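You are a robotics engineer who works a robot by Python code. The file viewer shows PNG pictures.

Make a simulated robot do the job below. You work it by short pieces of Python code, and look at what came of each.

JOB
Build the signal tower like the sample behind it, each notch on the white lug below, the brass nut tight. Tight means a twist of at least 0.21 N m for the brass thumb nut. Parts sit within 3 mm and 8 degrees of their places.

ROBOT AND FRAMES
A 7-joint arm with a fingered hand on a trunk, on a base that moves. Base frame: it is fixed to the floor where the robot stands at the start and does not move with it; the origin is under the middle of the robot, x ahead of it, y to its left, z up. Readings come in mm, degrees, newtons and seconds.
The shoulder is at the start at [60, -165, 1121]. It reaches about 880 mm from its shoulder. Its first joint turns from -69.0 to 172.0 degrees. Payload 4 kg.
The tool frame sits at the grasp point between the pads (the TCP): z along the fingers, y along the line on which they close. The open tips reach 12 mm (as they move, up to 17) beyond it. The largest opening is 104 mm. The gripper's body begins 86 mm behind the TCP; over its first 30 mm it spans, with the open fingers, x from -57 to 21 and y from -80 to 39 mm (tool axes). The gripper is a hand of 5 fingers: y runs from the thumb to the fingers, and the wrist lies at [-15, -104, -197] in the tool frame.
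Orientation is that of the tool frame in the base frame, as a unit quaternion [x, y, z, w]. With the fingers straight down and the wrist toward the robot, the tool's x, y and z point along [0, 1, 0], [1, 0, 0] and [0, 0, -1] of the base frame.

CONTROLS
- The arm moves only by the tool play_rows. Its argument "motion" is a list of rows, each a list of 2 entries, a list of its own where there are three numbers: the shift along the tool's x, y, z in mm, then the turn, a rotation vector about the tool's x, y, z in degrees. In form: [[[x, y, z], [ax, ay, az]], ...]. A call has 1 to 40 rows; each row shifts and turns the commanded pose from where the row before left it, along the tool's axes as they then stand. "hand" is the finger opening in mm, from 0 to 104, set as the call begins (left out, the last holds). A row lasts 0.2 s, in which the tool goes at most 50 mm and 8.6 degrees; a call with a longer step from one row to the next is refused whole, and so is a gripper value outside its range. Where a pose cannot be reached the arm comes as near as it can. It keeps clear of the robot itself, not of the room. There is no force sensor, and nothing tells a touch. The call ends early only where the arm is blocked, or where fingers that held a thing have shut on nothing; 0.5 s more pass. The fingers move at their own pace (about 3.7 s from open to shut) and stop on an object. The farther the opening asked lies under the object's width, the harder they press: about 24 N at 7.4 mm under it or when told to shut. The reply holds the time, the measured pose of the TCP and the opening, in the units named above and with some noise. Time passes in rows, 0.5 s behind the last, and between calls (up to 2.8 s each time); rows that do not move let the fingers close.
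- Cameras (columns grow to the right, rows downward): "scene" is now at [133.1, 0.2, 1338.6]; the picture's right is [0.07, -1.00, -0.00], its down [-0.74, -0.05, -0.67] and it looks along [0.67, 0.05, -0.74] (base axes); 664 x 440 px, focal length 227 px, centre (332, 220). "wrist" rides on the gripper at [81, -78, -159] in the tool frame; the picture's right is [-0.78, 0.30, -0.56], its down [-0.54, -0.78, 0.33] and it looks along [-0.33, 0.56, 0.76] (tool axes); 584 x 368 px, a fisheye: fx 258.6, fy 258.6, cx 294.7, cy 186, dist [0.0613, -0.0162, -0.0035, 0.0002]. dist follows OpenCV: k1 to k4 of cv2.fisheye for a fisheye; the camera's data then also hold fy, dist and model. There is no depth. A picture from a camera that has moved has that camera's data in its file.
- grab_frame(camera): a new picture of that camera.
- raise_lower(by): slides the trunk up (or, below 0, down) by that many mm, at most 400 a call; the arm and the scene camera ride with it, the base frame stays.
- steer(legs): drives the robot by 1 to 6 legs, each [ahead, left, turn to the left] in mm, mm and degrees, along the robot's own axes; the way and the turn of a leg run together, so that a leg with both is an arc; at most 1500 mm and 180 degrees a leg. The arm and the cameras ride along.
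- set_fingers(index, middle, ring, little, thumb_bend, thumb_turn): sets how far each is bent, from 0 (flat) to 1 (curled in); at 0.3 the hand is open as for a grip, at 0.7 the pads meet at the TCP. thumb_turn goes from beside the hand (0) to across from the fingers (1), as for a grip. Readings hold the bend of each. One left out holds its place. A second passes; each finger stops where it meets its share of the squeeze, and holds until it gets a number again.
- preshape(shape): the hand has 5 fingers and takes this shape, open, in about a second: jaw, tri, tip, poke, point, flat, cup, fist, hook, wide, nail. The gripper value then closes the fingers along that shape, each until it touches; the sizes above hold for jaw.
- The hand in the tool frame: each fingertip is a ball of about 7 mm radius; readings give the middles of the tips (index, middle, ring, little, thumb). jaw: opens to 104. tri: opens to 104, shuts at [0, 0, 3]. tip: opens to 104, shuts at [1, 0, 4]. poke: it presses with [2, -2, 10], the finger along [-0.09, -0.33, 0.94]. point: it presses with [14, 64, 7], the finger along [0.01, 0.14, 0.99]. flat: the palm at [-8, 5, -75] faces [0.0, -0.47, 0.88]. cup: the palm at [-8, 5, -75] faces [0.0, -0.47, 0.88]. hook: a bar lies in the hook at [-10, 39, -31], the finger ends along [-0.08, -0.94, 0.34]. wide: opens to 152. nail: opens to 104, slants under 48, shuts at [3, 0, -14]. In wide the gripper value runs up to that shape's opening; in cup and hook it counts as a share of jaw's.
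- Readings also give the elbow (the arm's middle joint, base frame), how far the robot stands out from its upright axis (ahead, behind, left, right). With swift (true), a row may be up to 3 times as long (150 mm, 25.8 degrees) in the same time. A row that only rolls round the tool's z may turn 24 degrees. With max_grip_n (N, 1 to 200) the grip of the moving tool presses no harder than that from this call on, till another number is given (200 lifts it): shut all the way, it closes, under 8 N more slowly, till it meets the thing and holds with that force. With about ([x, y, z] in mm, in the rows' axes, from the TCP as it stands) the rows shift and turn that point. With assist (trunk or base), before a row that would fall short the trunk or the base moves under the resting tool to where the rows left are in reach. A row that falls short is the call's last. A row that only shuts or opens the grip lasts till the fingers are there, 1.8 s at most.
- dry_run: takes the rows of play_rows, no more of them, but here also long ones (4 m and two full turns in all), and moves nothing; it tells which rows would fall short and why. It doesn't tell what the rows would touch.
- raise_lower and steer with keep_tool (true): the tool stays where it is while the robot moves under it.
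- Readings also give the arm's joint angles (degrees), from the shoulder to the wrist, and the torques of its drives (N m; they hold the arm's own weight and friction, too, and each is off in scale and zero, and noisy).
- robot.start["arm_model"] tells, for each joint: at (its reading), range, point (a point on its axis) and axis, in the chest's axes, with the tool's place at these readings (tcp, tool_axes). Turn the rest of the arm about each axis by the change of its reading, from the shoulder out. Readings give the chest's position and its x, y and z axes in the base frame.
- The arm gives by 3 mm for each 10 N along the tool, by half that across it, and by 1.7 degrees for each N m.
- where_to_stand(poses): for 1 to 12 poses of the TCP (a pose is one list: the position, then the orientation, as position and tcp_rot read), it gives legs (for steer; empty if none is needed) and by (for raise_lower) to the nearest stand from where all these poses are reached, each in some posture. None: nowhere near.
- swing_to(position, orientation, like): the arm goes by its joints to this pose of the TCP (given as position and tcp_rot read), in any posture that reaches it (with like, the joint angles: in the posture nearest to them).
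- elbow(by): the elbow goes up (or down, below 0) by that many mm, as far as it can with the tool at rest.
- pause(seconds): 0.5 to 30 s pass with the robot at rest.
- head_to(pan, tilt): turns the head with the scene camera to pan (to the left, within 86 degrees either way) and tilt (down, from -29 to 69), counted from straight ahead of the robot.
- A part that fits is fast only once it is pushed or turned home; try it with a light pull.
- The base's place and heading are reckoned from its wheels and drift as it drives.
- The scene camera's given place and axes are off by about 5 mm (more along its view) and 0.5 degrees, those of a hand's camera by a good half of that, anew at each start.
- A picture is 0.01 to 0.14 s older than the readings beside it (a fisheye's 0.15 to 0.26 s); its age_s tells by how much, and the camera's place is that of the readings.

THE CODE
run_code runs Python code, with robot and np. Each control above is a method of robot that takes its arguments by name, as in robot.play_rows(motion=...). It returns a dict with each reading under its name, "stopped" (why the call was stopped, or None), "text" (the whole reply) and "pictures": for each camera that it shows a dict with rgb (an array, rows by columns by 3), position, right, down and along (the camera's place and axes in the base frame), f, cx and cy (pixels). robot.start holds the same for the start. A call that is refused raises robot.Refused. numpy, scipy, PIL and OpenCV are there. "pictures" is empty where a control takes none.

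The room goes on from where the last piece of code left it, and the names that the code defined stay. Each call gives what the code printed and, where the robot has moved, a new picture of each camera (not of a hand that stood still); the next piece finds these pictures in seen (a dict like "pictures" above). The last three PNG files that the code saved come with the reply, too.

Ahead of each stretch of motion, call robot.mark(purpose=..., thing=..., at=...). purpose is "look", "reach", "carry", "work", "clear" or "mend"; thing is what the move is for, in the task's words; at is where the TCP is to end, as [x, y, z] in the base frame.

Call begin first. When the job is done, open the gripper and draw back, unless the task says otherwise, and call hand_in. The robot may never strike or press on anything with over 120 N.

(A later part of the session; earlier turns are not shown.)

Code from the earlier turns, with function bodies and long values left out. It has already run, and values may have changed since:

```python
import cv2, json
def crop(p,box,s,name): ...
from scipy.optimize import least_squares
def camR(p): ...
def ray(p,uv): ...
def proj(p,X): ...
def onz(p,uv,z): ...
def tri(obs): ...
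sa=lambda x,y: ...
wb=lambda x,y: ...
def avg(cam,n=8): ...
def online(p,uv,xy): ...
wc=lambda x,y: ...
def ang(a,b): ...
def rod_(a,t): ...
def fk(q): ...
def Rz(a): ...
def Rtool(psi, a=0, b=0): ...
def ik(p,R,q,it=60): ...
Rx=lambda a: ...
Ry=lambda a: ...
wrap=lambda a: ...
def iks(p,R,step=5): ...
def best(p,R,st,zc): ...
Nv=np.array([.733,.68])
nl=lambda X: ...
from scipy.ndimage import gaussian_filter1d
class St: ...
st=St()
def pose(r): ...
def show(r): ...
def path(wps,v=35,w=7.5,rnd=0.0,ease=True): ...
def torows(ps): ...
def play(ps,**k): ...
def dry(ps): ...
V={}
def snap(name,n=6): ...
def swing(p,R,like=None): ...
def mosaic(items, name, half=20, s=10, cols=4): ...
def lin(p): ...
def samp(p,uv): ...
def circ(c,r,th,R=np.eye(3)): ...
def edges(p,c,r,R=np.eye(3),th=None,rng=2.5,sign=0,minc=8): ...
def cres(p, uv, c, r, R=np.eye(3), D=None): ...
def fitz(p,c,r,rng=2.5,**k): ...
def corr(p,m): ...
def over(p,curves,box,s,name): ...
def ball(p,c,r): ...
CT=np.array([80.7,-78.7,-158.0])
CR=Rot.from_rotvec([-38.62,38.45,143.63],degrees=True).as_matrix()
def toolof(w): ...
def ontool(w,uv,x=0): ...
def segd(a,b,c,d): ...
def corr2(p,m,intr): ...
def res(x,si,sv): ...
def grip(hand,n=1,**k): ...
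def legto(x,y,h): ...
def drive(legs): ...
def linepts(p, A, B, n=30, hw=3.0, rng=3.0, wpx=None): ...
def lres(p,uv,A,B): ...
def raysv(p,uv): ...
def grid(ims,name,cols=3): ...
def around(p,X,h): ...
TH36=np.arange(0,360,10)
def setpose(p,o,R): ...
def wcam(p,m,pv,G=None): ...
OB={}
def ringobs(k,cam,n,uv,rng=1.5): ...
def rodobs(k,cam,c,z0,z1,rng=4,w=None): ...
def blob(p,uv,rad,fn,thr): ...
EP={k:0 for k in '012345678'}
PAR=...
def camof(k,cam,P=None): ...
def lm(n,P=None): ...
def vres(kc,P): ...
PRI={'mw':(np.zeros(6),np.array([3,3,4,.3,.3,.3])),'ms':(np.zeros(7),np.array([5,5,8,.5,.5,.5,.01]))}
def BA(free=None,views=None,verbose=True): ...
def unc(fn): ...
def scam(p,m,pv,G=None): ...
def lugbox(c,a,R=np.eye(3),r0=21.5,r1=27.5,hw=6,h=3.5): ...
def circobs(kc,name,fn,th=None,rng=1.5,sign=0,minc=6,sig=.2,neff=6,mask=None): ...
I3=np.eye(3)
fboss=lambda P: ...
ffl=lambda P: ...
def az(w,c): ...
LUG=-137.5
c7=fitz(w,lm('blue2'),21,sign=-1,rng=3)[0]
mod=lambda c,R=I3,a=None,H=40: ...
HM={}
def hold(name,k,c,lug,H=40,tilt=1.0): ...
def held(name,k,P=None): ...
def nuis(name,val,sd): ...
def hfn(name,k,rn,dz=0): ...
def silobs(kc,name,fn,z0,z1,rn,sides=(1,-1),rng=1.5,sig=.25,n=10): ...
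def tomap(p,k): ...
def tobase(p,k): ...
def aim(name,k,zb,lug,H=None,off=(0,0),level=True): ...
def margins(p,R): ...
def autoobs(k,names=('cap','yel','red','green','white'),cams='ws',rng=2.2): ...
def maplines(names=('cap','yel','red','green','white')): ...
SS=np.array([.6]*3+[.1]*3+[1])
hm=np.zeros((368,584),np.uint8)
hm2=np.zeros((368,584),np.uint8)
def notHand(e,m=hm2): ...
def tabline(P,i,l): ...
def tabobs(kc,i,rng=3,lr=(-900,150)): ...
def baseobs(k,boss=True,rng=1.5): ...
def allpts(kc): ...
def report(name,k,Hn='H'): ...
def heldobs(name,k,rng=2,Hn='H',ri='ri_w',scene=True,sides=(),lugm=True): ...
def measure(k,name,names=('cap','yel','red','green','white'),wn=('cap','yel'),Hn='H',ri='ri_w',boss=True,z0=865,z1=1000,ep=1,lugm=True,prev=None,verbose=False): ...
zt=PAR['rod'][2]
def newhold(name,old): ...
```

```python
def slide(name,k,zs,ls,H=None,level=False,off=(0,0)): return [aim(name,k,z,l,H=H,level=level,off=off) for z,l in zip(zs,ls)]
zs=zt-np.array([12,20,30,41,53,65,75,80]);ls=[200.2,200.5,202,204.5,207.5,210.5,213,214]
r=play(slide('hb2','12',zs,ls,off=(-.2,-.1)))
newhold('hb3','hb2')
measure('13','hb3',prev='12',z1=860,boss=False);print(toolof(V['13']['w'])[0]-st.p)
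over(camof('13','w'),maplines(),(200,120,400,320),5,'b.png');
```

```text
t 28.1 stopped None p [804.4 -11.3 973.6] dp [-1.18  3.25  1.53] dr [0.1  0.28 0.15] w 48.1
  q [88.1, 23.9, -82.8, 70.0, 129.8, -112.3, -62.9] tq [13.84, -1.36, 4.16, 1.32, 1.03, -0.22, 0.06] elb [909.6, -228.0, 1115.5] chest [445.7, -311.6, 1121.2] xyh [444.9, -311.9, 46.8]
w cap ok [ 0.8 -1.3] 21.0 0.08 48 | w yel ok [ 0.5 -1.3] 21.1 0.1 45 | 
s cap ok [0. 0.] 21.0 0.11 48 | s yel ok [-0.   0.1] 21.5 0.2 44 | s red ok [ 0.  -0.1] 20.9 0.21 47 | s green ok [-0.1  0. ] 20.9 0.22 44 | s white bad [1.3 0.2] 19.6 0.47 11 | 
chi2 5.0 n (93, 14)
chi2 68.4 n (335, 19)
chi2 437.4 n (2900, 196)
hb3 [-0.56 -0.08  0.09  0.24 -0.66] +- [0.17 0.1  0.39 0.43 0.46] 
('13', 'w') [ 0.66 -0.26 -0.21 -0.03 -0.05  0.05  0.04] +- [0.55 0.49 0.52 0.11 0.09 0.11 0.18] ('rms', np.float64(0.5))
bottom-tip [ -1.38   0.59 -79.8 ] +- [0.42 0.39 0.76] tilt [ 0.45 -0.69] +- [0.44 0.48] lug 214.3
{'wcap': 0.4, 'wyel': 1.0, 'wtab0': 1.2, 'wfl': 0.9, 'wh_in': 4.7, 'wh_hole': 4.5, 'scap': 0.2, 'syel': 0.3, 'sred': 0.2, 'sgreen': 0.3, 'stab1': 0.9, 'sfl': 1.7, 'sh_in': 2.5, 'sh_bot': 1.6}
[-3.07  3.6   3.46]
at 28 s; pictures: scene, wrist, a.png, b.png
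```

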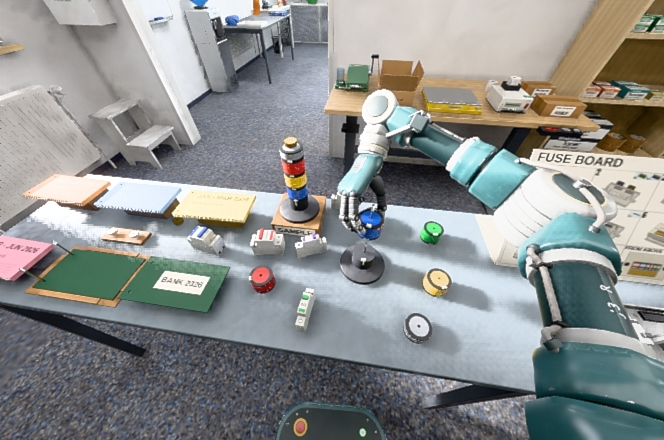

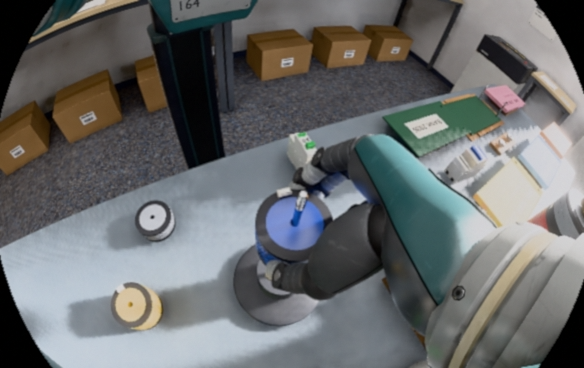

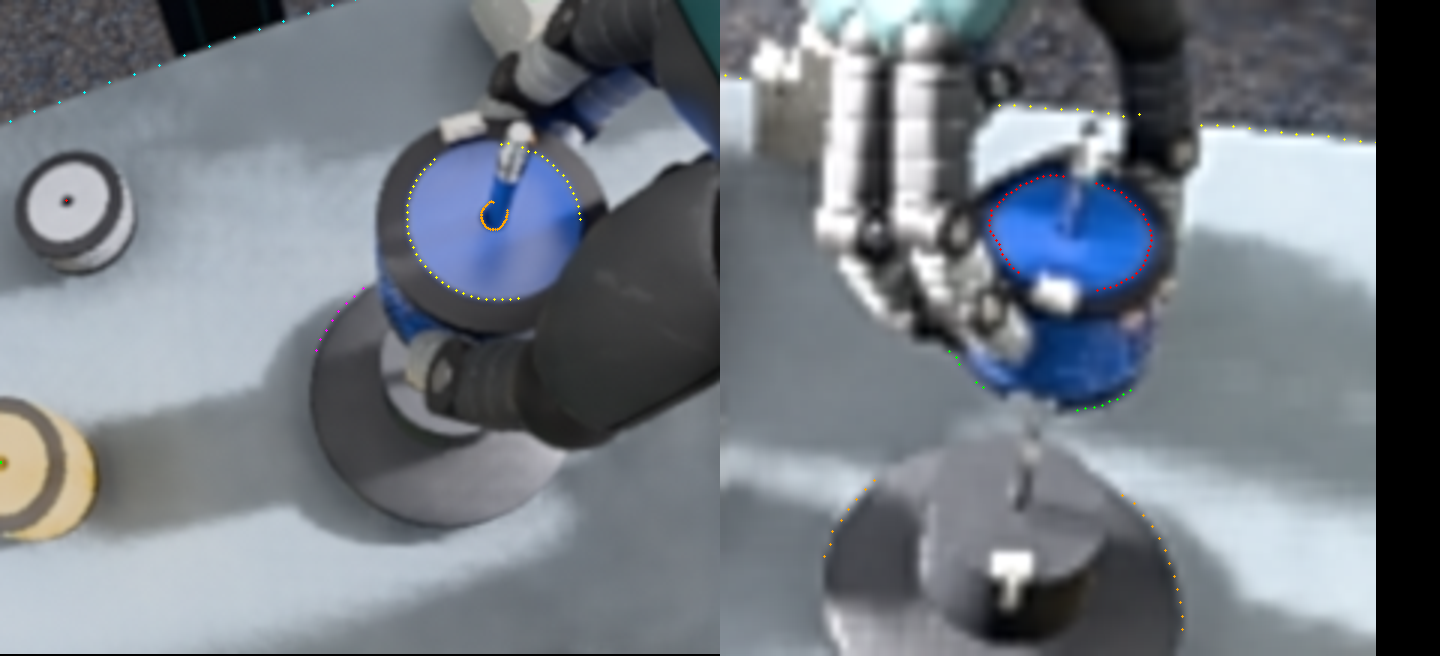

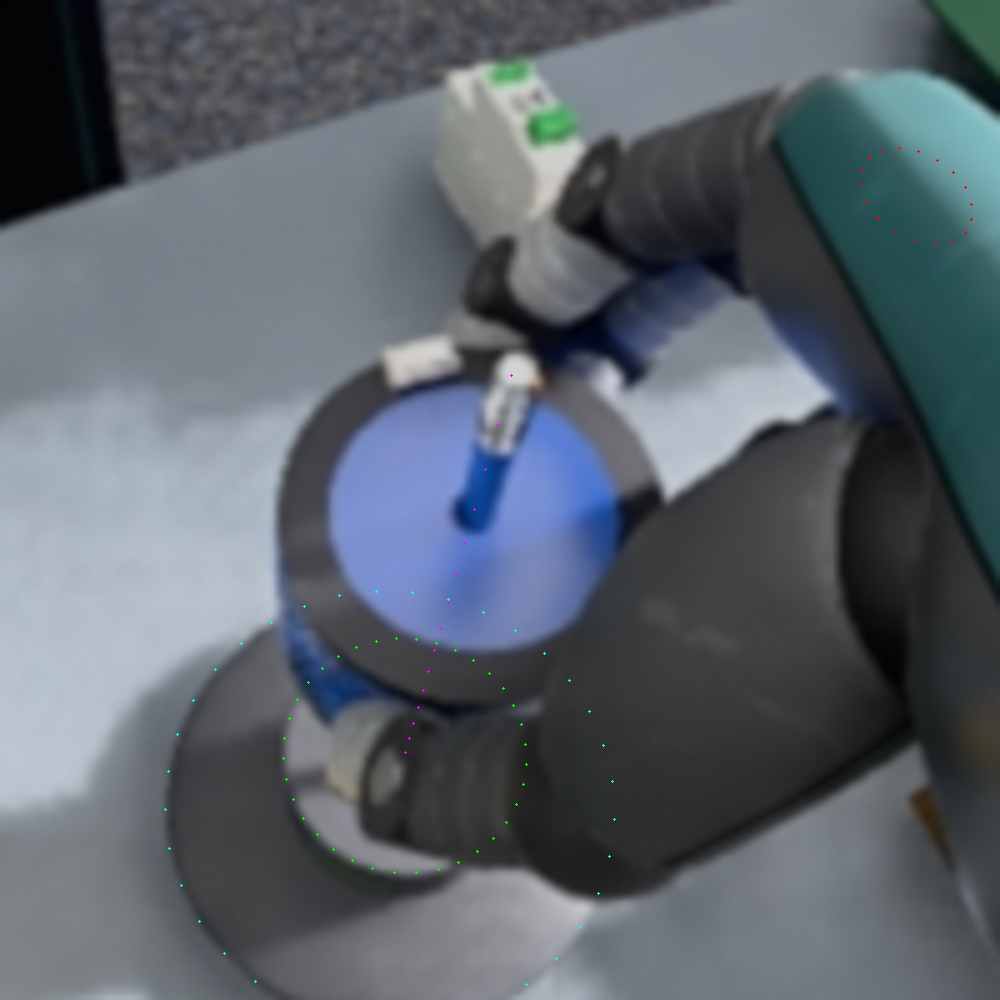

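```python
OB['13','w'].pop('h_hole');OB['13','w']['tip']=(np.array([200+517/5-.5,120+370/5-.5]),.4)
BA(verbose=['rod','hb3']);report('hb3','13');report('hb2','12')
zb=PAR['boss'][0];print(zb)
ps=slide('hb3','13',zb+np.array([82,70,56,42,28,16,10]),[215,217,219,221,222.5,222.5,222.5]);dry(ps)
r=play(ps)
newhold('hb4','hb3')
measure('14','hb4',prev='13',z1=860,boss=False);OB['14','w'].pop('h_hole',None);print(toolof(V['14']['w'])[0]-st.p)
over(camof('14','w'),maplines(),(200,100,420,320),5,'b.png');
```

```text
chi2 420.9 n (2862, 196)
rod [ 815.63  -11.92 1024.48] +- [0.68 0.7  2.35] 
hb3 [-0.69 -0.09  0.22  0.52 -0.57] +- [0.18 0.1  0.39 0.45 0.46] 
bottom-tip [ -0.91   0.35 -80.31] +- [0.38 0.36 0.66] tilt [ 0.29 -0.52] +- [0.44 0.49] lug 214.3
{'wcap': 0.6, 'wyel': 0.9, 'wtab0': 1.3, 'wfl': 0.9, 'wh_in': 4.4, 'wtip': 1.0, 'scap': 0.3, 'syel': 0.3, 'sred': 0.5, 'sgreen': 0.3, 'stab1': 0.9, 'sfl': 1.6, 'sh_in': 2.3, 'sh_bot': 1.9}
bottom-tip [-0.37 -0.35 -6.84] +- [0.42 0.4  0.72] tilt [0.56 0.25] +- [0.43 0.45] lug 200.2
{'wcap': 0.9, 'wyel': 0.7, 'wtab0': 1.1, 'wboss': 1.9, 'wfl': 1.4, 'wh_in': 3.4, 'wh_hole': 1.3, 'scap': 0.2, 'syel': 0.1, 'sred': 0.6, 'sgreen': 0.2, 'stab1': 1.0, 'sfl': 1.4, 'sh_in': 1.2, 'sh_bot': 1.5, 'srod': 1.7}
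856.0969848245659
every row is in reach
fingertips at the last pose, as now bent (base frame): [[777.0, -24.0, 895.0], [774.0, -8.0, 887.0], [806.0, 42.0, 940.0], [807.0, 55.0, 939.0], [838.0, -10.0, 892.0]]
t 29.9 stopped None p [807.  -12.4 895.4] dp [0.04 2.07 1.41] dr [-0.09  0.22  0.15] w 47.8
  q [87.5, 21.1, -95.4, 67.9, 128.9, -107.9, -77.0] tq [13.51, -0.03, 3.27, 0.51, 0.47, -1.0, -0.04] elb [898.7, -216.3, 1099.4] chest [444.9, -312.2, 1117.1] xyh [444.9, -311.9, 46.8]
w cap ok [-0.4  0.6] 20.9 0.09 48 | w yel ok [-0.6  0.3] 20.8 0.21 48 | 
s cap ok [ 0. -0.] 21.1 0.11 48 | s yel ok [-0.1 -0.1] 21.2 0.09 43 | s red ok [-0.  -0.1] 20.9 0.2 46 | s green ok [-0.1 -0.1] 20.9 0.1 42 | s white bad [-0.6 -0.2] 22.4 0.4 22 | 
chi2 4.1 n (90, 14)
chi2 75.5 n (327, 19)
chi2 487.2 n (3187, 215)
hb4 [-0.59 -0.74 -0.3   0.62 -2.22] +- [0.17 0.09 0.38 0.46 0.5 ] 
('14', 'w') [ 0.1   0.1  -0.16 -0.06  0.04  0.04 -0.07] +- [0.53 0.46 0.49 0.11 0.1  0.12 0.18] ('rms', np.float64(0.4))
bottom-tip [  -1.13   -1.4  -160.03] +- [0.39 0.4  0.73] tilt [1.48 0.99] +- [0.44 0.54] lug 222.6
{'wcap': 0.3, 'wyel': 0.4, 'wtab0': 1.1, 'wfl': 0.7, 'wh_in': 3.7, 'wh_hole': 3.2, 'scap': 0.5, 'syel': 0.5, 'sred': 0.7, 'sgreen': 0.5, 'stab1': 0.8, 'sfl': 1.8, 'sh_in': 3.0, 'sh_bot': 5.3}
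[-2.44  2.01  1.61]
at 30 s; pictures: scene, wrist, a.png, b.png
```

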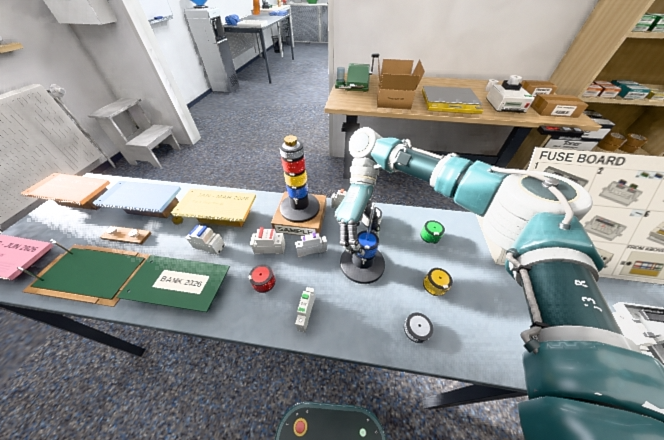

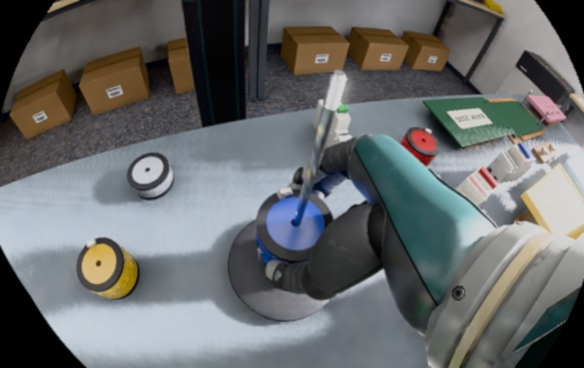

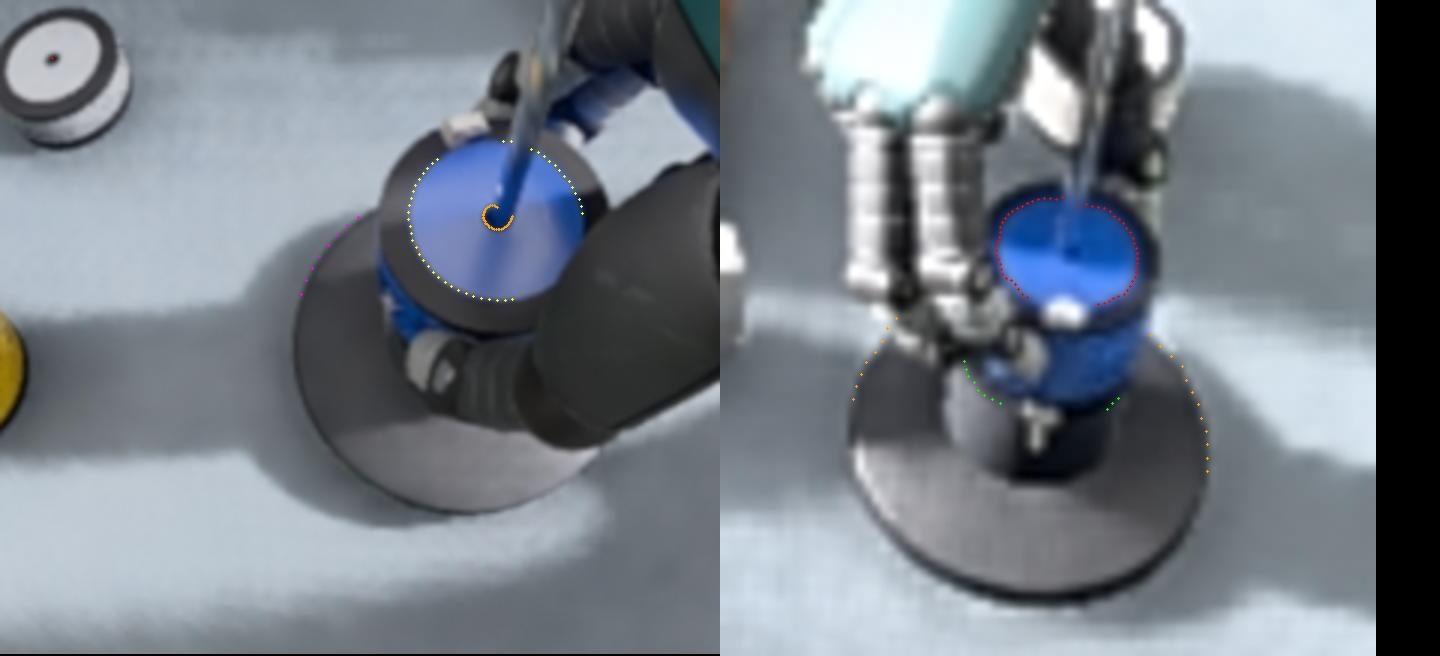

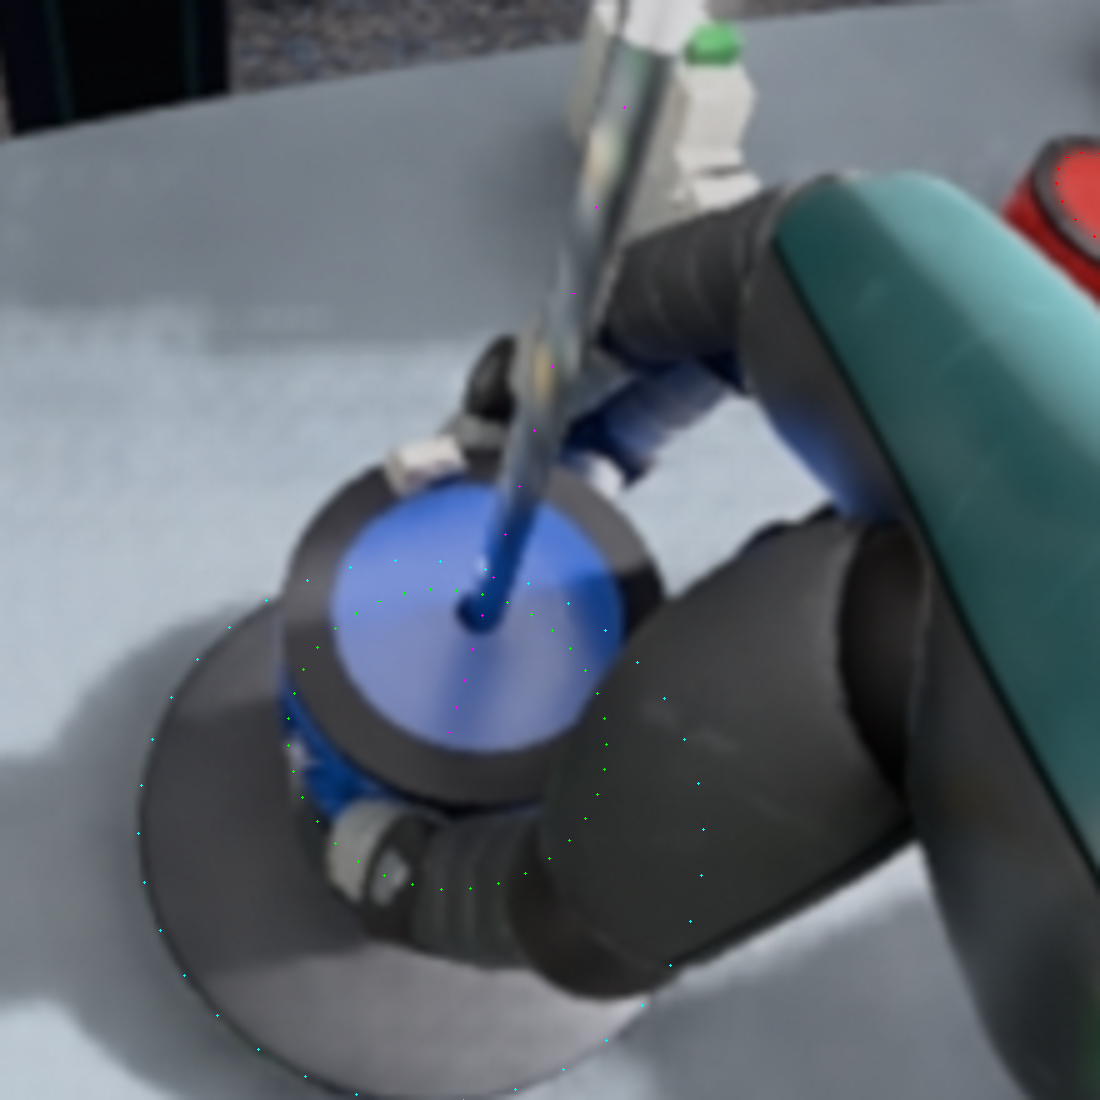

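```python
OB['14','s'].pop('h_bot',None);autoobs('14',('red',),'w')
e=rodobs('14','w',PAR['rod'][:2],915,1020,3,camof('14','w'))
BA(verbose=['rod','hb4','mw']);report('hb4','14')
w=camof('14','w');c,R=held('hb4','14');print(c-PAR['rod'],c[2]-zb)
grid([over(w,[e,circ(PAR['rod'],2.5,TH36[::2]),circ(PAR['rod']-[0,0,14],2.5,TH36[::2])],around(w,PAR['rod']-[0,0,10],30),10,None),over(w,mod(c,R,0),around(w,c+R[:,0]*15,30),10,None),
 over(camof('14','s'),[lugbox(c,0,R,21,27,5.5,3.5),lugbox(np.r_[PAR['rod'][:2],zb],LUG,I3,21,27,5.5,3.5)],around(camof('14','s'),c-[0,0,30],20),15,None)],'a.png',2)
```

```text
w red ok [-0.3 -0.2] 20.8 0.21 48 | 
14 w rod 28 0.43 [815.51 -11.77 915.  ] [ 815.44  -11.23 1020.  ]
chi2 454.7 n (3168, 215)
mw [-1.31  2.07  1.24 -0.31  0.19 -0.02] +- [0.56 1.29 1.9  0.06 0.09 0.15] 
rod [ 815.64  -11.85 1024.58] +- [0.65 0.69 2.32] 
hb4 [-0.75 -0.64  0.18  0.77 -1.32] +- [0.18 0.09 0.39 0.51 0.51] 
bottom-tip [  -0.19   -1.24 -159.68] +- [0.43 0.39 0.72] tilt [0.71 0.37] +- [0.45 0.57] lug 222.4
{'wcap': 1.1, 'wyel': 0.8, 'wtab0': 1.2, 'wfl': 0.9, 'wh_in': 3.2, 'wred': 0.6, 'wrod': 2.6, 'scap': 1.0, 'syel': 0.4, 'sred': 0.8, 'sgreen': 0.3, 'stab1': 0.8, 'sfl': 1.8, 'sh_in': 2.2}
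[   0.32   -0.97 -118.78] 49.70334240711725
at 30 s; pictures: a.png
```

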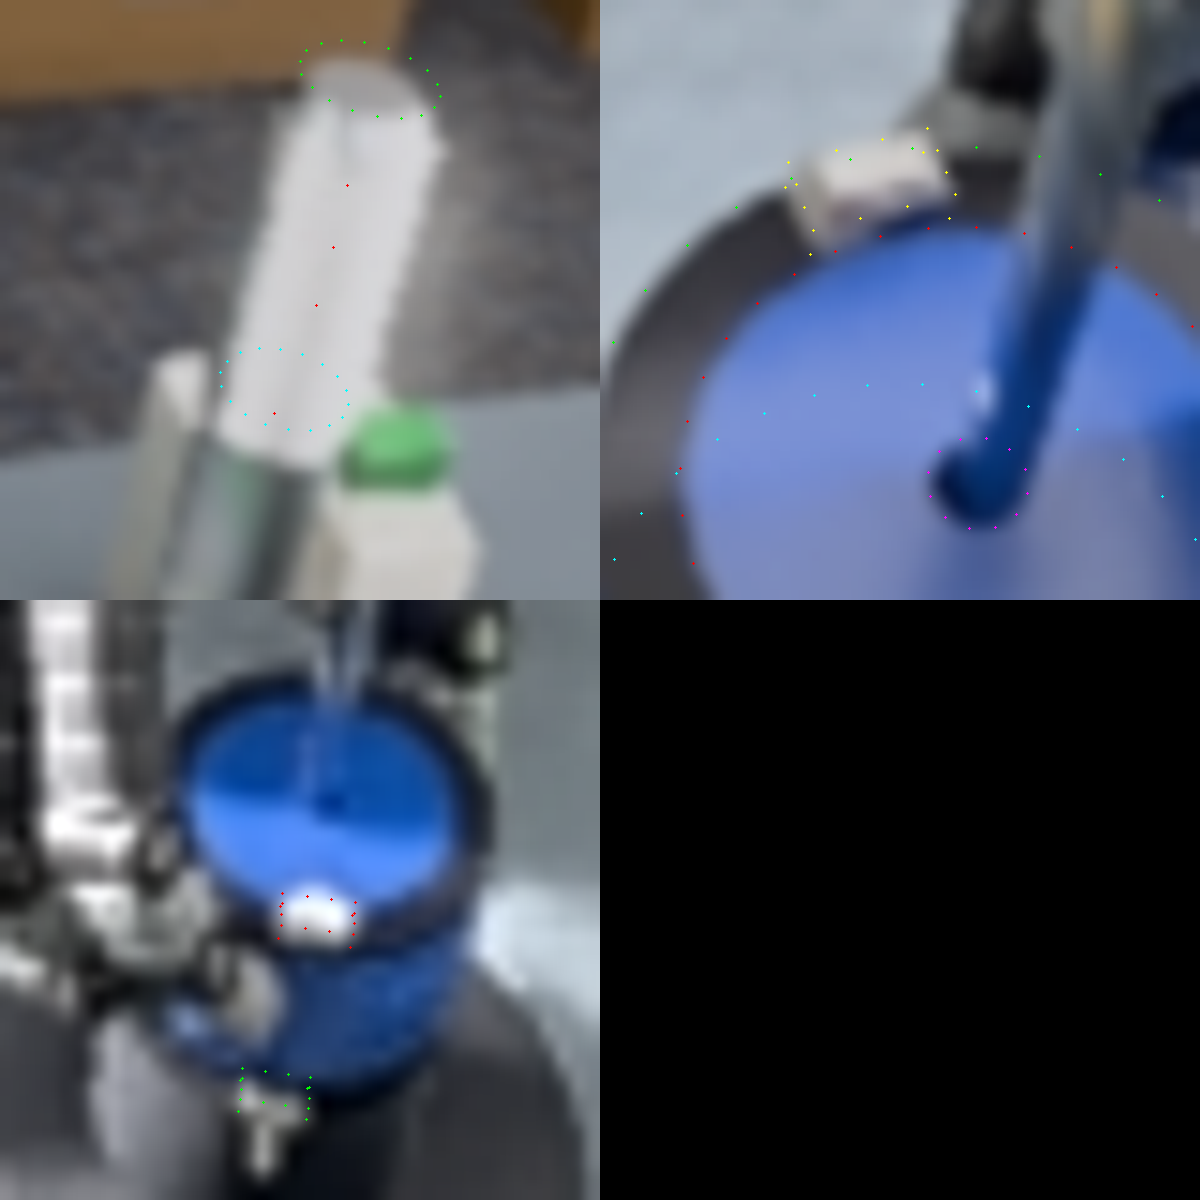

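```python
b=around(w,PAR['rod']-[0,0,10],30);OB['14','w']['tip']=(np.array([b[0]+36.3-.5,b[1]+8.9-.5]),.4)
BA(verbose=['rod','boss']);zb=PAR['boss'][0];zt=PAR['rod'][2]
r=play(slide('hb4','14',zb+np.array([6,3,.5,-1.2]),[222.5]*4,H=41,off=(-.3,.2)))
newhold('hb5','hb4')
def measure2(k,name,prev,wn=('cap','yel','red'),names=('cap','yel','red','green'),Hn='H',ri='ri_w',lugm=True,ep=1):
    if k not in V: snap(k)
    EP[k]=ep;PAR.setdefault((k,'w'),PAR[prev,'w'].copy());PAR.setdefault((k,'s'),PAR[prev,'s'].copy())
    autoobs(k,wn,'w');autoobs(k,names,'s');OB.setdefault((k,'w'),{});tabobs((k,'w'),0,4)
    vs=[(k,'w'),(k,'s')];BA(free=vs,views=vs,verbose=False)
    for it in range(2):
        tabobs((k,'w'),0,2);baseobs(k,False);heldobs(name,k,2.5-it,Hn,ri,lugm=lugm);OB[k,'w'].pop('h_hole',None);OB[k,'s'].pop('h_bot',None)
        BA(free=vs+[name],views=vs,verbose=[name] if it else False)
    y=report(name,k,Hn);c,R=held(name,k);w=camof(k,'w');print('top over boss',round(c[2]-PAR['boss'][0],2),'top xy',c[:2]-PAR['rod'][:2])
    grid([over(w,allpts((k,'w'))+[lugbox(c,0,R,21,27,5.5,3.5),circ(PAR['rod'],2,TH36[::3])],(190,60,400,330),3,None),over(camof(k,'s'),[],around(camof(k,'s'),c-[0,0,30],33),12,None)],'a.png');return y
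measure2('15','hb5','14');print(toolof(V['15']['w'])[0]-st.p)
```

```text
chi2 456.6 n (3170, 215)
rod [ 815.65  -11.85 1024.34] +- [0.65 0.69 2.31] 
boss [856.21  28.08] +- [2.4  0.08] 
t 31.0 stopped None p [806.3 -11.8 887.8] dp [-0.63  1.26  3.66] dr [-0.03  0.32  0.18] w 47.8
  q [86.5, 20.4, -95.4, 66.5, 128.2, -107.8, -77.9] tq [13.03, -1.0, 2.76, 0.14, -0.23, 0.0, -0.21] elb [898.0, -214.2, 1094.9] chest [444.5, -313.3, 1116.4] xyh [444.9, -312.0, 46.8]
w cap ok [-0.6  0.5] 20.9 0.09 48 | w yel ok [-0.7  0.5] 20.8 0.18 48 | w red ok [-0.4 -0.4] 21.0 0.15 44 | 
s cap ok [0.1 0.2] 21.0 0.11 48 | s yel ok [0.  0.2] 21.2 0.1 43 | s red ok [0.1 0. ] 20.9 0.11 44 | s green ok [0.1 0.1] 21.0 0.21 44 | 
chi2 3.9 n (82, 14)
chi2 38.5 n (231, 19)
chi2 24.4 n (230, 19)
hb5 [-0.35  0.07  0.73  1.03 -0.74] +- [0.14 0.07 0.29 0.47 0.49] 
bottom-tip [   0.55    0.04 -167.  ] +- [0.4  0.4  0.31] tilt [0.12 0.21] +- [0.41 0.55] lug 222.4
{'wcap': 0.8, 'wyel': 0.7, 'wred': 0.4, 'wtab0': 0.9, 'wfl': 0.7, 'wh_in': 3.7, 'scap': 0.5, 'syel': 0.4, 'sred': 0.3, 'sgreen': 0.4, 'sfl': 1.7, 'sh_in': 1.8}
top over boss 42.03 top xy [0.63 0.19]
[-1.73  1.88  3.56]
at 31 s; pictures: scene, wrist, a.png
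```

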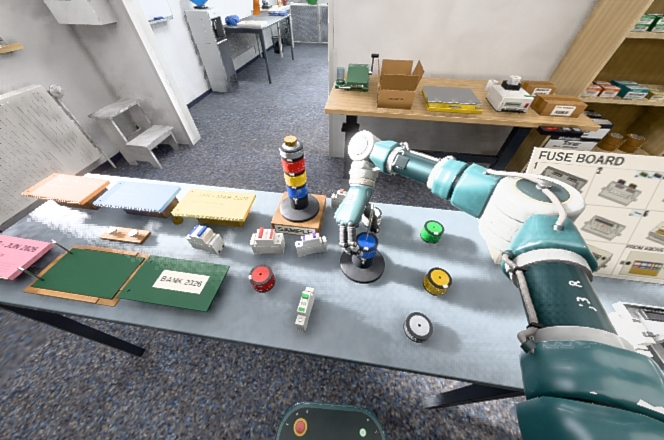

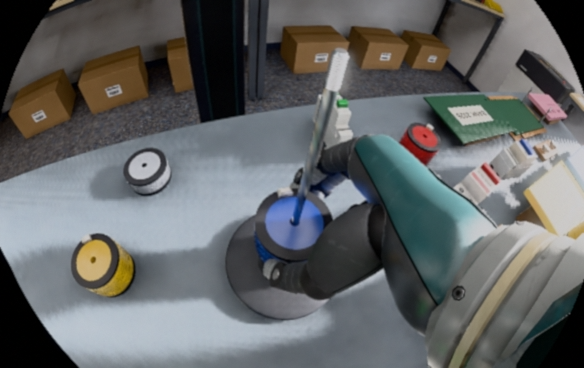

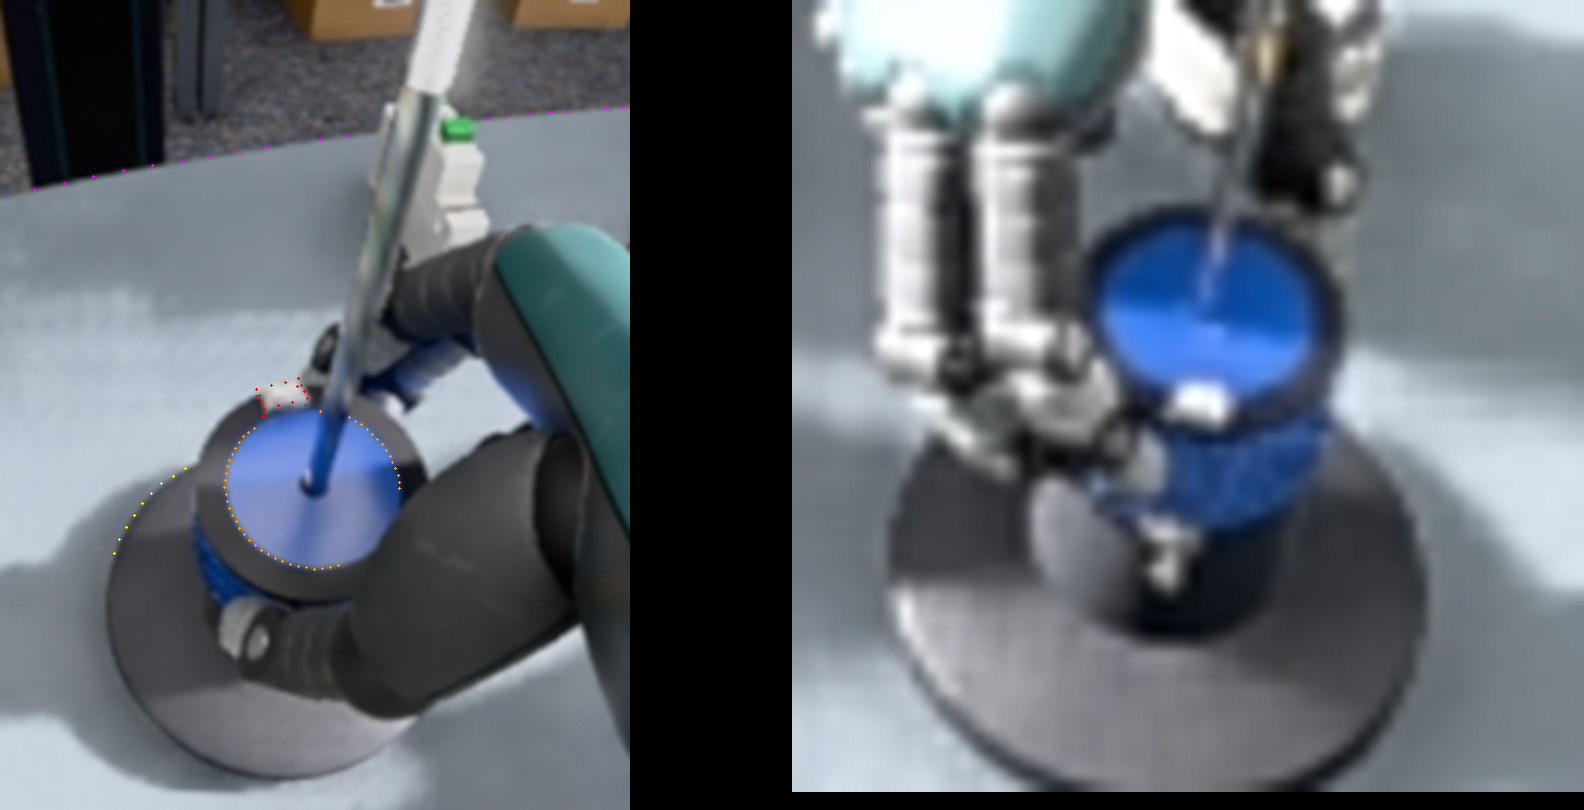

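```python
PAR['H'][:]=42;PRI['H']=(np.array([42.]),np.array([.3]))
def lugang(w,c,R=I3,h=3.0):
    th=np.arange(0,360,.5);pr=np.mean([samp(w,proj(w,circ(c+R[:,2]*h,r,th,R))).min(1) for r in(23.3,24.3,25.3)],0)
    sm=gaussian_filter1d(pr,14,mode='wrap');i=sm.argmax();pr=np.roll(pr,360-i);g=gaussian_filter1d(pr,3,order=1)
    a=300+g[300:360].argmax();b=360+g[360:420].argmin();return round(((a+b)/2-360+i)*.5%360,1),(b-a)*.5
for n,ks_ in [('yel',['1','2','4','9','10','11','13','14']),('red',['5','6','7','14','15']),('blue2',['5','6'])]:
    print(n,lm(n),[lugang(camof(k,'w'),lm(n)) for k in ks_])
print('base',[lugang(camof(k,'w'),fboss(PAR)[0]) for k in '123456'])
print('blue now',lugang(camof('15','w'),held('hb5','15')[0]))
def fakecam(p,R,k='15'): return wcam(setpose(V[k]['w'],p+R@CT,R@CR),PAR['mw'],np.zeros(7),PAR['G%d'%EP[k]])
for a in (30,15):
  for psi in(110,130,145,162):
    p=tobase(PAR['rod'],'15')+[0,0,35];w=fakecam(p,Rtool(psi,a));print(a,psi,margins(p,Rtool(psi,a))[0],{n:(tuple(proj(w,lm(n)).round().astype(int).tolist()),bool(notHand(proj(w,lm(n))[None],hm)[0])) for n in('cap','red','green','white')})
grid([over(camof(k,c),[circ(lm('cap')-[0,0,26],28,np.arange(200,301,10))],around(camof(k,c),lm('cap')-[0,0,12],26),8,None) for k,c in[('0','w'),('1','w'),('6','w'),('9','w'),('10','s'),('0','s')]],'a.png')
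```

```text
yel [ 913.49 -173.35  838.21] [(np.float64(238.5), np.float64(37.0)), (np.float64(237.0), np.float64(38.0)), (np.float64(237.8), np.float64(38.5)), (np.float64(238.8), np.float64(27.5)), (np.float64(239.0), np.float64(28.0)), (np.float64(238.5), np.float64(28.0)), (np.float64(239.0), np.float64(28.0)), (np.float64(240.0), np.float64(27.0))]
red [582.38 106.33 838.21] [(np.float64(163.5), np.float64(26.0)), (np.float64(164.0), np.float64(26.0)), (np.float64(163.2), np.float64(25.5)), (np.float64(166.0), np.float64(24.0)), (np.float64(164.2), np.float64(26.5))]
blue2 [630.18 -90.72 838.21] [(np.float64(14.0), np.float64(26.0)), (np.float64(14.5), np.float64(26.0))]
base [(np.float64(221.2), np.float64(28.5)), (np.float64(221.0), np.float64(30.0)), (np.float64(221.0), np.float64(30.0)), (np.float64(220.5), np.float64(30.0)), (np.float64(221.2), np.float64(30.5)), (np.float64(221.5), np.float64(32.0))]
blue now (np.float64(221.2), np.float64(26.5))
30 110 38 {'cap': ((183, 374), True), 'red': ((225, 161), True), 'green': ((376, 404), True), 'white': ((379, 290), True)}
30 130 26 {'cap': ((161, 334), True), 'red': ((270, 153), True), 'green': ((328, 433), True), 'white': ((375, 324), True)}
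30 145 19 {'cap': ((156, 302), True), 'red': ((304, 156), False), 'green': ((285, 442), True), 'white': ((364, 348), True)}
30 162 11 {'cap': ((161, 267), True), 'red': ((341, 168), False), 'green': ((234, 436), True), 'white': ((343, 372), True)}
15 110 40 {'cap': ((140, 357), True), 'red': ((198, 135), True), 'green': ((329, 392), True), 'white': ((337, 284), False)}
15 130 34 {'cap': ((118, 314), True), 'red': ((245, 135), True), 'green': ((284, 419), True), 'white': ((332, 316), True)}
15 145 27 {'cap': ((113, 279), True), 'red': ((278, 143), True), 'green': ((243, 427), True), 'white': ((321, 339), True)}
15 162 20 {'cap': ((120, 241), True), 'red': ((313, 160), False), 'green': ((194, 421), True), 'white': ((300, 360), True)}
at 31 s; pictures: a.png
```

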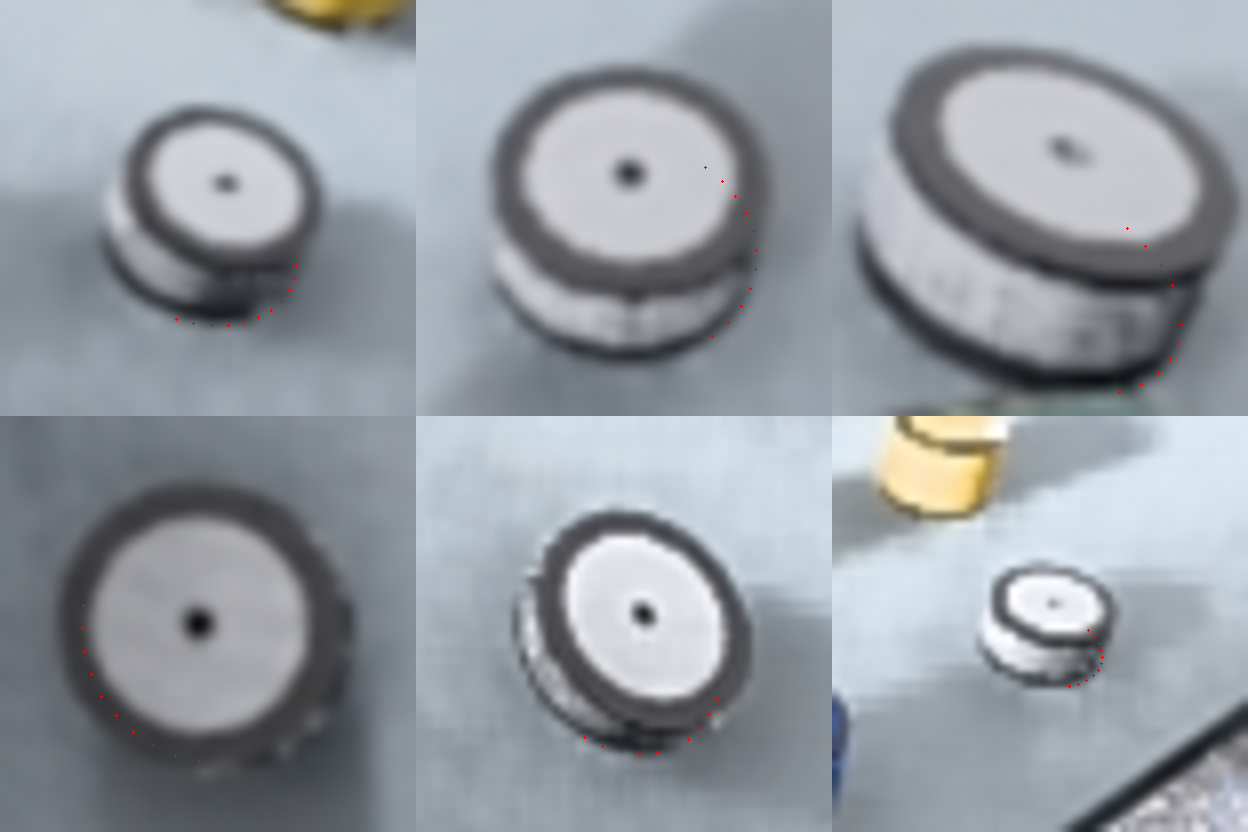

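```python
LUG=221.0
p0=st.p.copy();Rp=st.R.copy();py=tobase(lm('yel'),'15');Ry_=Rtool(147.5,30);print(py)
up=path([(p0+[0,4,60],Rz(-6)@Rp),(p0+[0,4,172],Rz(-26)@Rp),(np.r_[py[:2]+[-35,60],1045],Ry_),(np.r_[py[:2]+[2,4],950],Ry_),(np.r_[py[:2]+[2,4],872],Ry_)],v=38,w=7,rnd=.35)
for p,R in up: print(p.round(),end=' ')
dry(up);print(margins(np.r_[py[:2],828],Ry_))
```

```text
[ 901.06 -173.07  838.21]
[807. -12. 903.] [807. -10. 940.] [807.  -9. 978.] [ 807.   -9. 1015.] [ 809.  -12. 1048.] [ 824.  -38. 1053.] [ 842.  -71. 1050.] [ 860. -103. 1045.] [ 874. -125. 1024.] [ 886. -144.  993.] [ 898. -161.  963.] [ 903. -169.  928.] [ 903. -169.  891.] [ 903. -169.  872.] every row is in reach
fingertips at the last pose, as now bent (base frame): [[871.0, -157.0, 873.0], [879.0, -145.0, 865.0], [935.0, -122.0, 917.0], [944.0, -112.0, 915.0], [927.0, -186.0, 870.0]]
(26, array([  88.,   56., -109.,   82.,  135.,  -89.,  -73.]), array([ 940., -416., 1102.]))
at 31 s; pictures: scene, wrist
```

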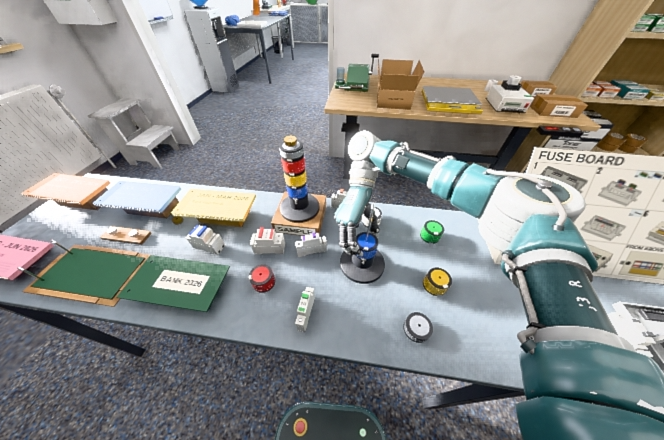

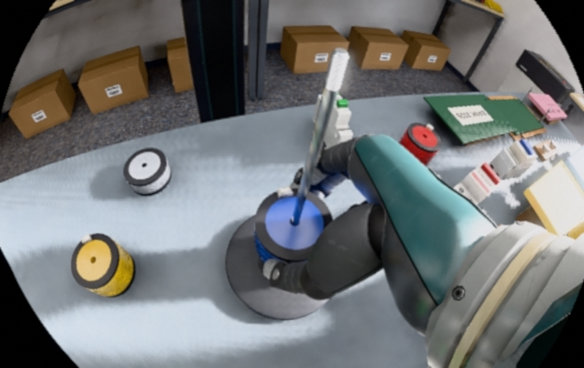

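```python
robot.mark(purpose='clear',thing='blue module',at=[float(x) for x in p0.round()])
r=grip(76)
robot.mark(purpose='reach',thing='yellow module',at=[902,-172,828])
up=path([(p0+[0,4,60],Rz(-6)@Rp),(p0+[0,4,180],Rz(-26)@Rp),(np.r_[py[:2]+[-30,52],1052],Ry_),(np.r_[py[:2]+[2,2],950],Ry_),(np.r_[py[:2]+[2,2],870],Ry_)],v=38,w=7,rnd=.35)
r=play(up)
def look(k,prev=None,wn=('cap','yel','red','green','white'),names=('cap','yel','red','green','white'),ep=1,rng=3):
    if k not in V: snap(k)
    EP[k]=ep;autoobs(k,wn,'w',rng);autoobs(k,names,'s');OB.setdefault((k,'w'),{});tabobs((k,'w'),0,4)
    vs=[kc for kc in[(k,'w'),(k,'s')] if OB.get(kc)];BA(free=vs,views=vs,verbose=False)
    autoobs(k,wn,'w',1.5);tabobs((k,'w'),0,2);BA(free=vs,views=vs,verbose=True)
    over(camof(k,'w'),maplines(wn),(0,0,584,368),2,'a.png')
look('16')
def relhand(k,c,psi): # where a map point lies from the TCP as the camera sees it (along tool y, across, up)
    w=camof(k,'w');w0=V[k]['w'];X=w0['position']+camR(w0)@camR(w).T@(c-w['position']);return Rz(psi).T@(X-toolof(w0)[0])
print('ref',relhand('7',c7,-22),relhand('6',lm('blue2'),-22),'now',relhand('16',lm('yel'),147.5))
```

```text
t 32.7 stopped None p [806.9 -11.4 885.3] dp [-0.03  1.66  1.16] dr [0.05 0.2  0.04] w 75.3
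  q [86.4, 20.6, -95.5, 66.9, 127.9, -107.5, -77.8] tq [13.83, -1.38, 3.53, 0.64, 0.9, -0.52, -0.01] elb [895.3, -213.7, 1095.3] chest [443.8, -312.6, 1116.4] xyh [444.9, -311.9, 46.8]
[[8.8, 44.9, 3.4], [-7.8, 45.3, 4.3], [-25.3, -7.4, -55.7], [-36.1, -7.8, -62.9], [-0.2, -46.1, 2.9]]
t 36.2 stopped None p [ 903.7 -168.7  871.2] dp [0.64 2.37 1.2 ] dr [-0.07  0.26  0.04] w 75.3
  q [84.0, 57.2, -95.5, 83.4, 131.7, -94.9, -66.1] tq [10.17, 0.34, 4.22, 1.0, 0.91, -0.23, -0.08] elb [940.6, -426.0, 1097.6] chest [445.9, -313.5, 1120.1] xyh [444.9, -311.9, 46.8]
w cap ok [0.7 0.5] 20.8 0.1 48 | w yel ok [1.2 0.1] 20.8 0.22 46 | w red bad [0.3 0.3] 28.1 0.39 41 | w green bad [0.5 1.3] 18.8 0.35 15 | w white bad [ 0.5 -4.6] 25.0 0.67 22 | 
s cap ok [ 0.1 -0. ] 21.0 0.11 48 | s yel ok [ 0.1 -0.1] 21.3 0.17 44 | s red ok [ 0.2 -0.2] 21.1 0.17 45 | s green bad [2.6 2.2] 29.8 0.21 15 | s white ok [-0.2 -0.1] 21.3 0.23 47 | 
chi2 6.8 n (74, 14)
w cap ok [-0.1  0. ] 20.8 0.1 48 | w yel ok [ 0.1 -0.1] 20.9 0.22 46 | w red bad [-4.3 -2.4] 12.3 0.56 11 | w green bad [0.9 0.4] 20.6 0.34 10 | w white bad [ 0.9 -0.1] 21.1 0.4 7 | 
chi2 6.5 n (74, 14)
('16', 'w') [ 0.17 -0.71 -0.07 -0.02  0.11  0.01  0.09] +- [0.31 0.44 0.56 0.12 0.07 0.11 0.16] ('rms', np.float64(0.2))
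('16', 's') [-0.07  0.04 -0.08 -0.01 -0.01 -0.01  0.  ] +- [0.52 0.5  0.39 0.05 0.05 0.05 1.  ] ('rms', np.float64(0.6))
ref [ 3.37  0.76 12.9 ] [ 1.74  1.27 10.2 ] now [  1.76   6.17 -30.85]
at 36 s; pictures: scene, wrist, a.png
```

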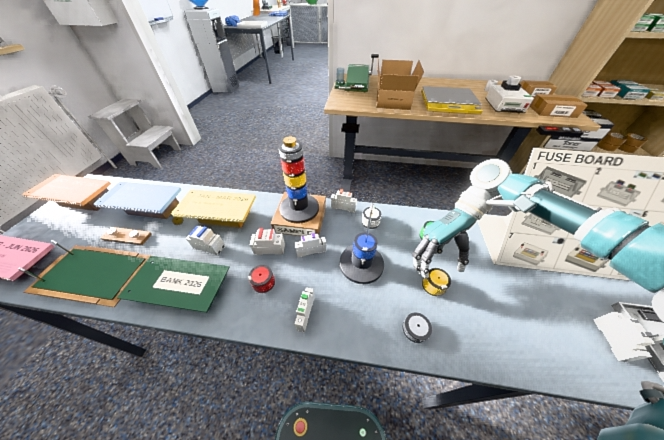

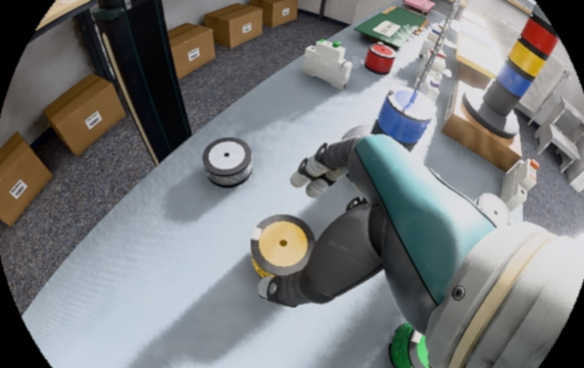

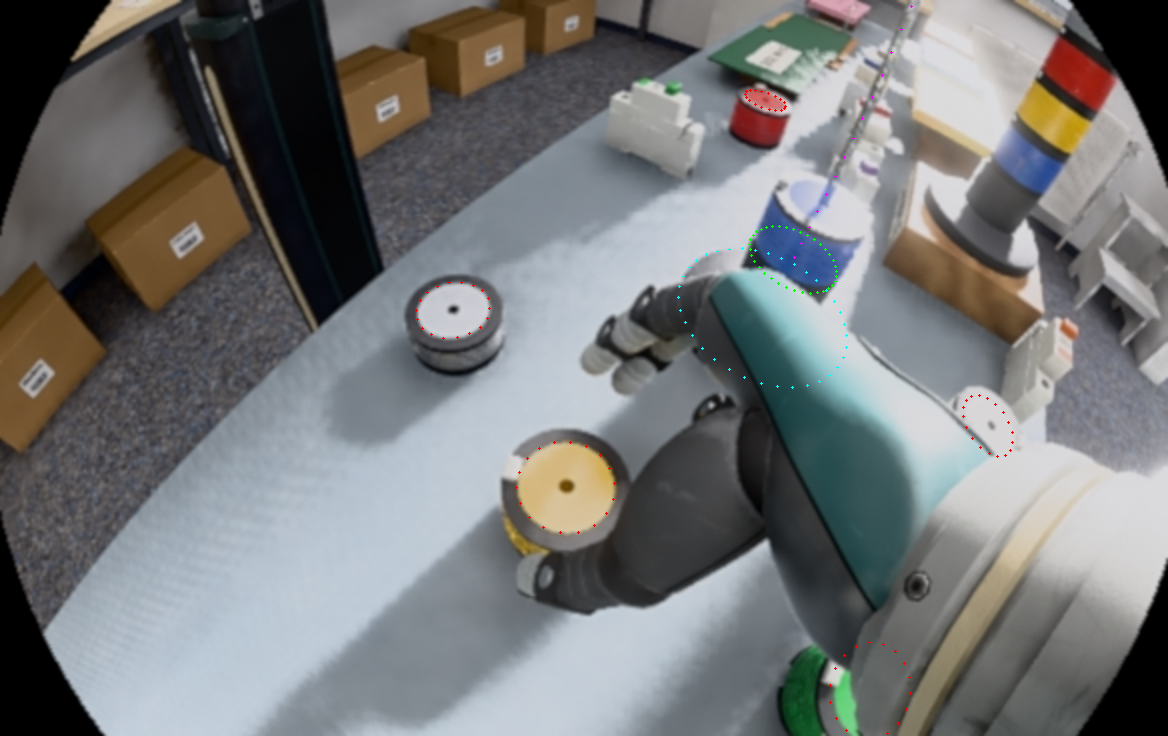

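```python
REF=np.array([2.8,.9,10.5])
d=Rz(147.5)@(relhand('16',lm('yel'),147.5)-REF);pg=st.p+d
r=play(path([(pg+[0,0,24],Ry_),(pg,Ry_)],v=17,rnd=.3))
look('17',wn=('cap','yel'),names=('cap','red','white'));print(relhand('17',lm('yel'),147.5))
w=camof('17','w');print(fitz(w,lm('yel'),21,sign=-1)[:3],lugang(w,lm('yel')))
```

```text
t 37.4 stopped None p [ 900.5 -171.8  830.3] dp [-0.6   4.27  1.65] dr [0.01 0.17 0.15] w 75.3
  q [79.4, 56.8, -95.7, 82.5, 129.6, -91.7, -69.3] tq [10.53, 0.92, 4.15, 1.52, 0.93, -0.3, -0.04] elb [937.7, -420.4, 1079.8] chest [445.8, -313.5, 1120.1] xyh [444.9, -311.9, 46.8]
w cap ok [ 0.1 -0.1] 20.6 0.13 48 | w yel ok [-0.5 -1.3] 20.7 0.26 48 | 
s cap ok [ 0.1 -0. ] 21.0 0.11 48 | s red ok [ 0.2 -0.1] 21.0 0.18 45 | s white ok [-0.2 -0.1] 21.3 0.2 47 | 
chi2 10.9 n (62, 14)
w cap ok [0. 0.] 20.8 0.14 48 | w yel ok [-0.1 -0.2] 20.8 0.26 48 | 
chi2 11.0 n (62, 14)
('17', 'w') [ 1.54  0.14  0.41 -0.05  0.11  0.04  0.03] +- [0.27 0.39 0.53 0.12 0.07 0.11 0.16] ('rms', np.float64(0.2))
('17', 's') [-0.09  0.03 -0.06 -0.01 -0.    0.01  0.  ] +- [0.52 0.5  0.41 0.05 0.05 0.05 1.  ] ('rms', np.float64(0.7))
[ 1.44  0.55 10.56]
(array([ 913.35, -173.34,  838.21]), np.float64(20.763661319439848), np.float64(0.2590909972814979)) (np.float64(239.2), np.float64(26.5))
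at 37 s; pictures: scene, wrist, a.png
```

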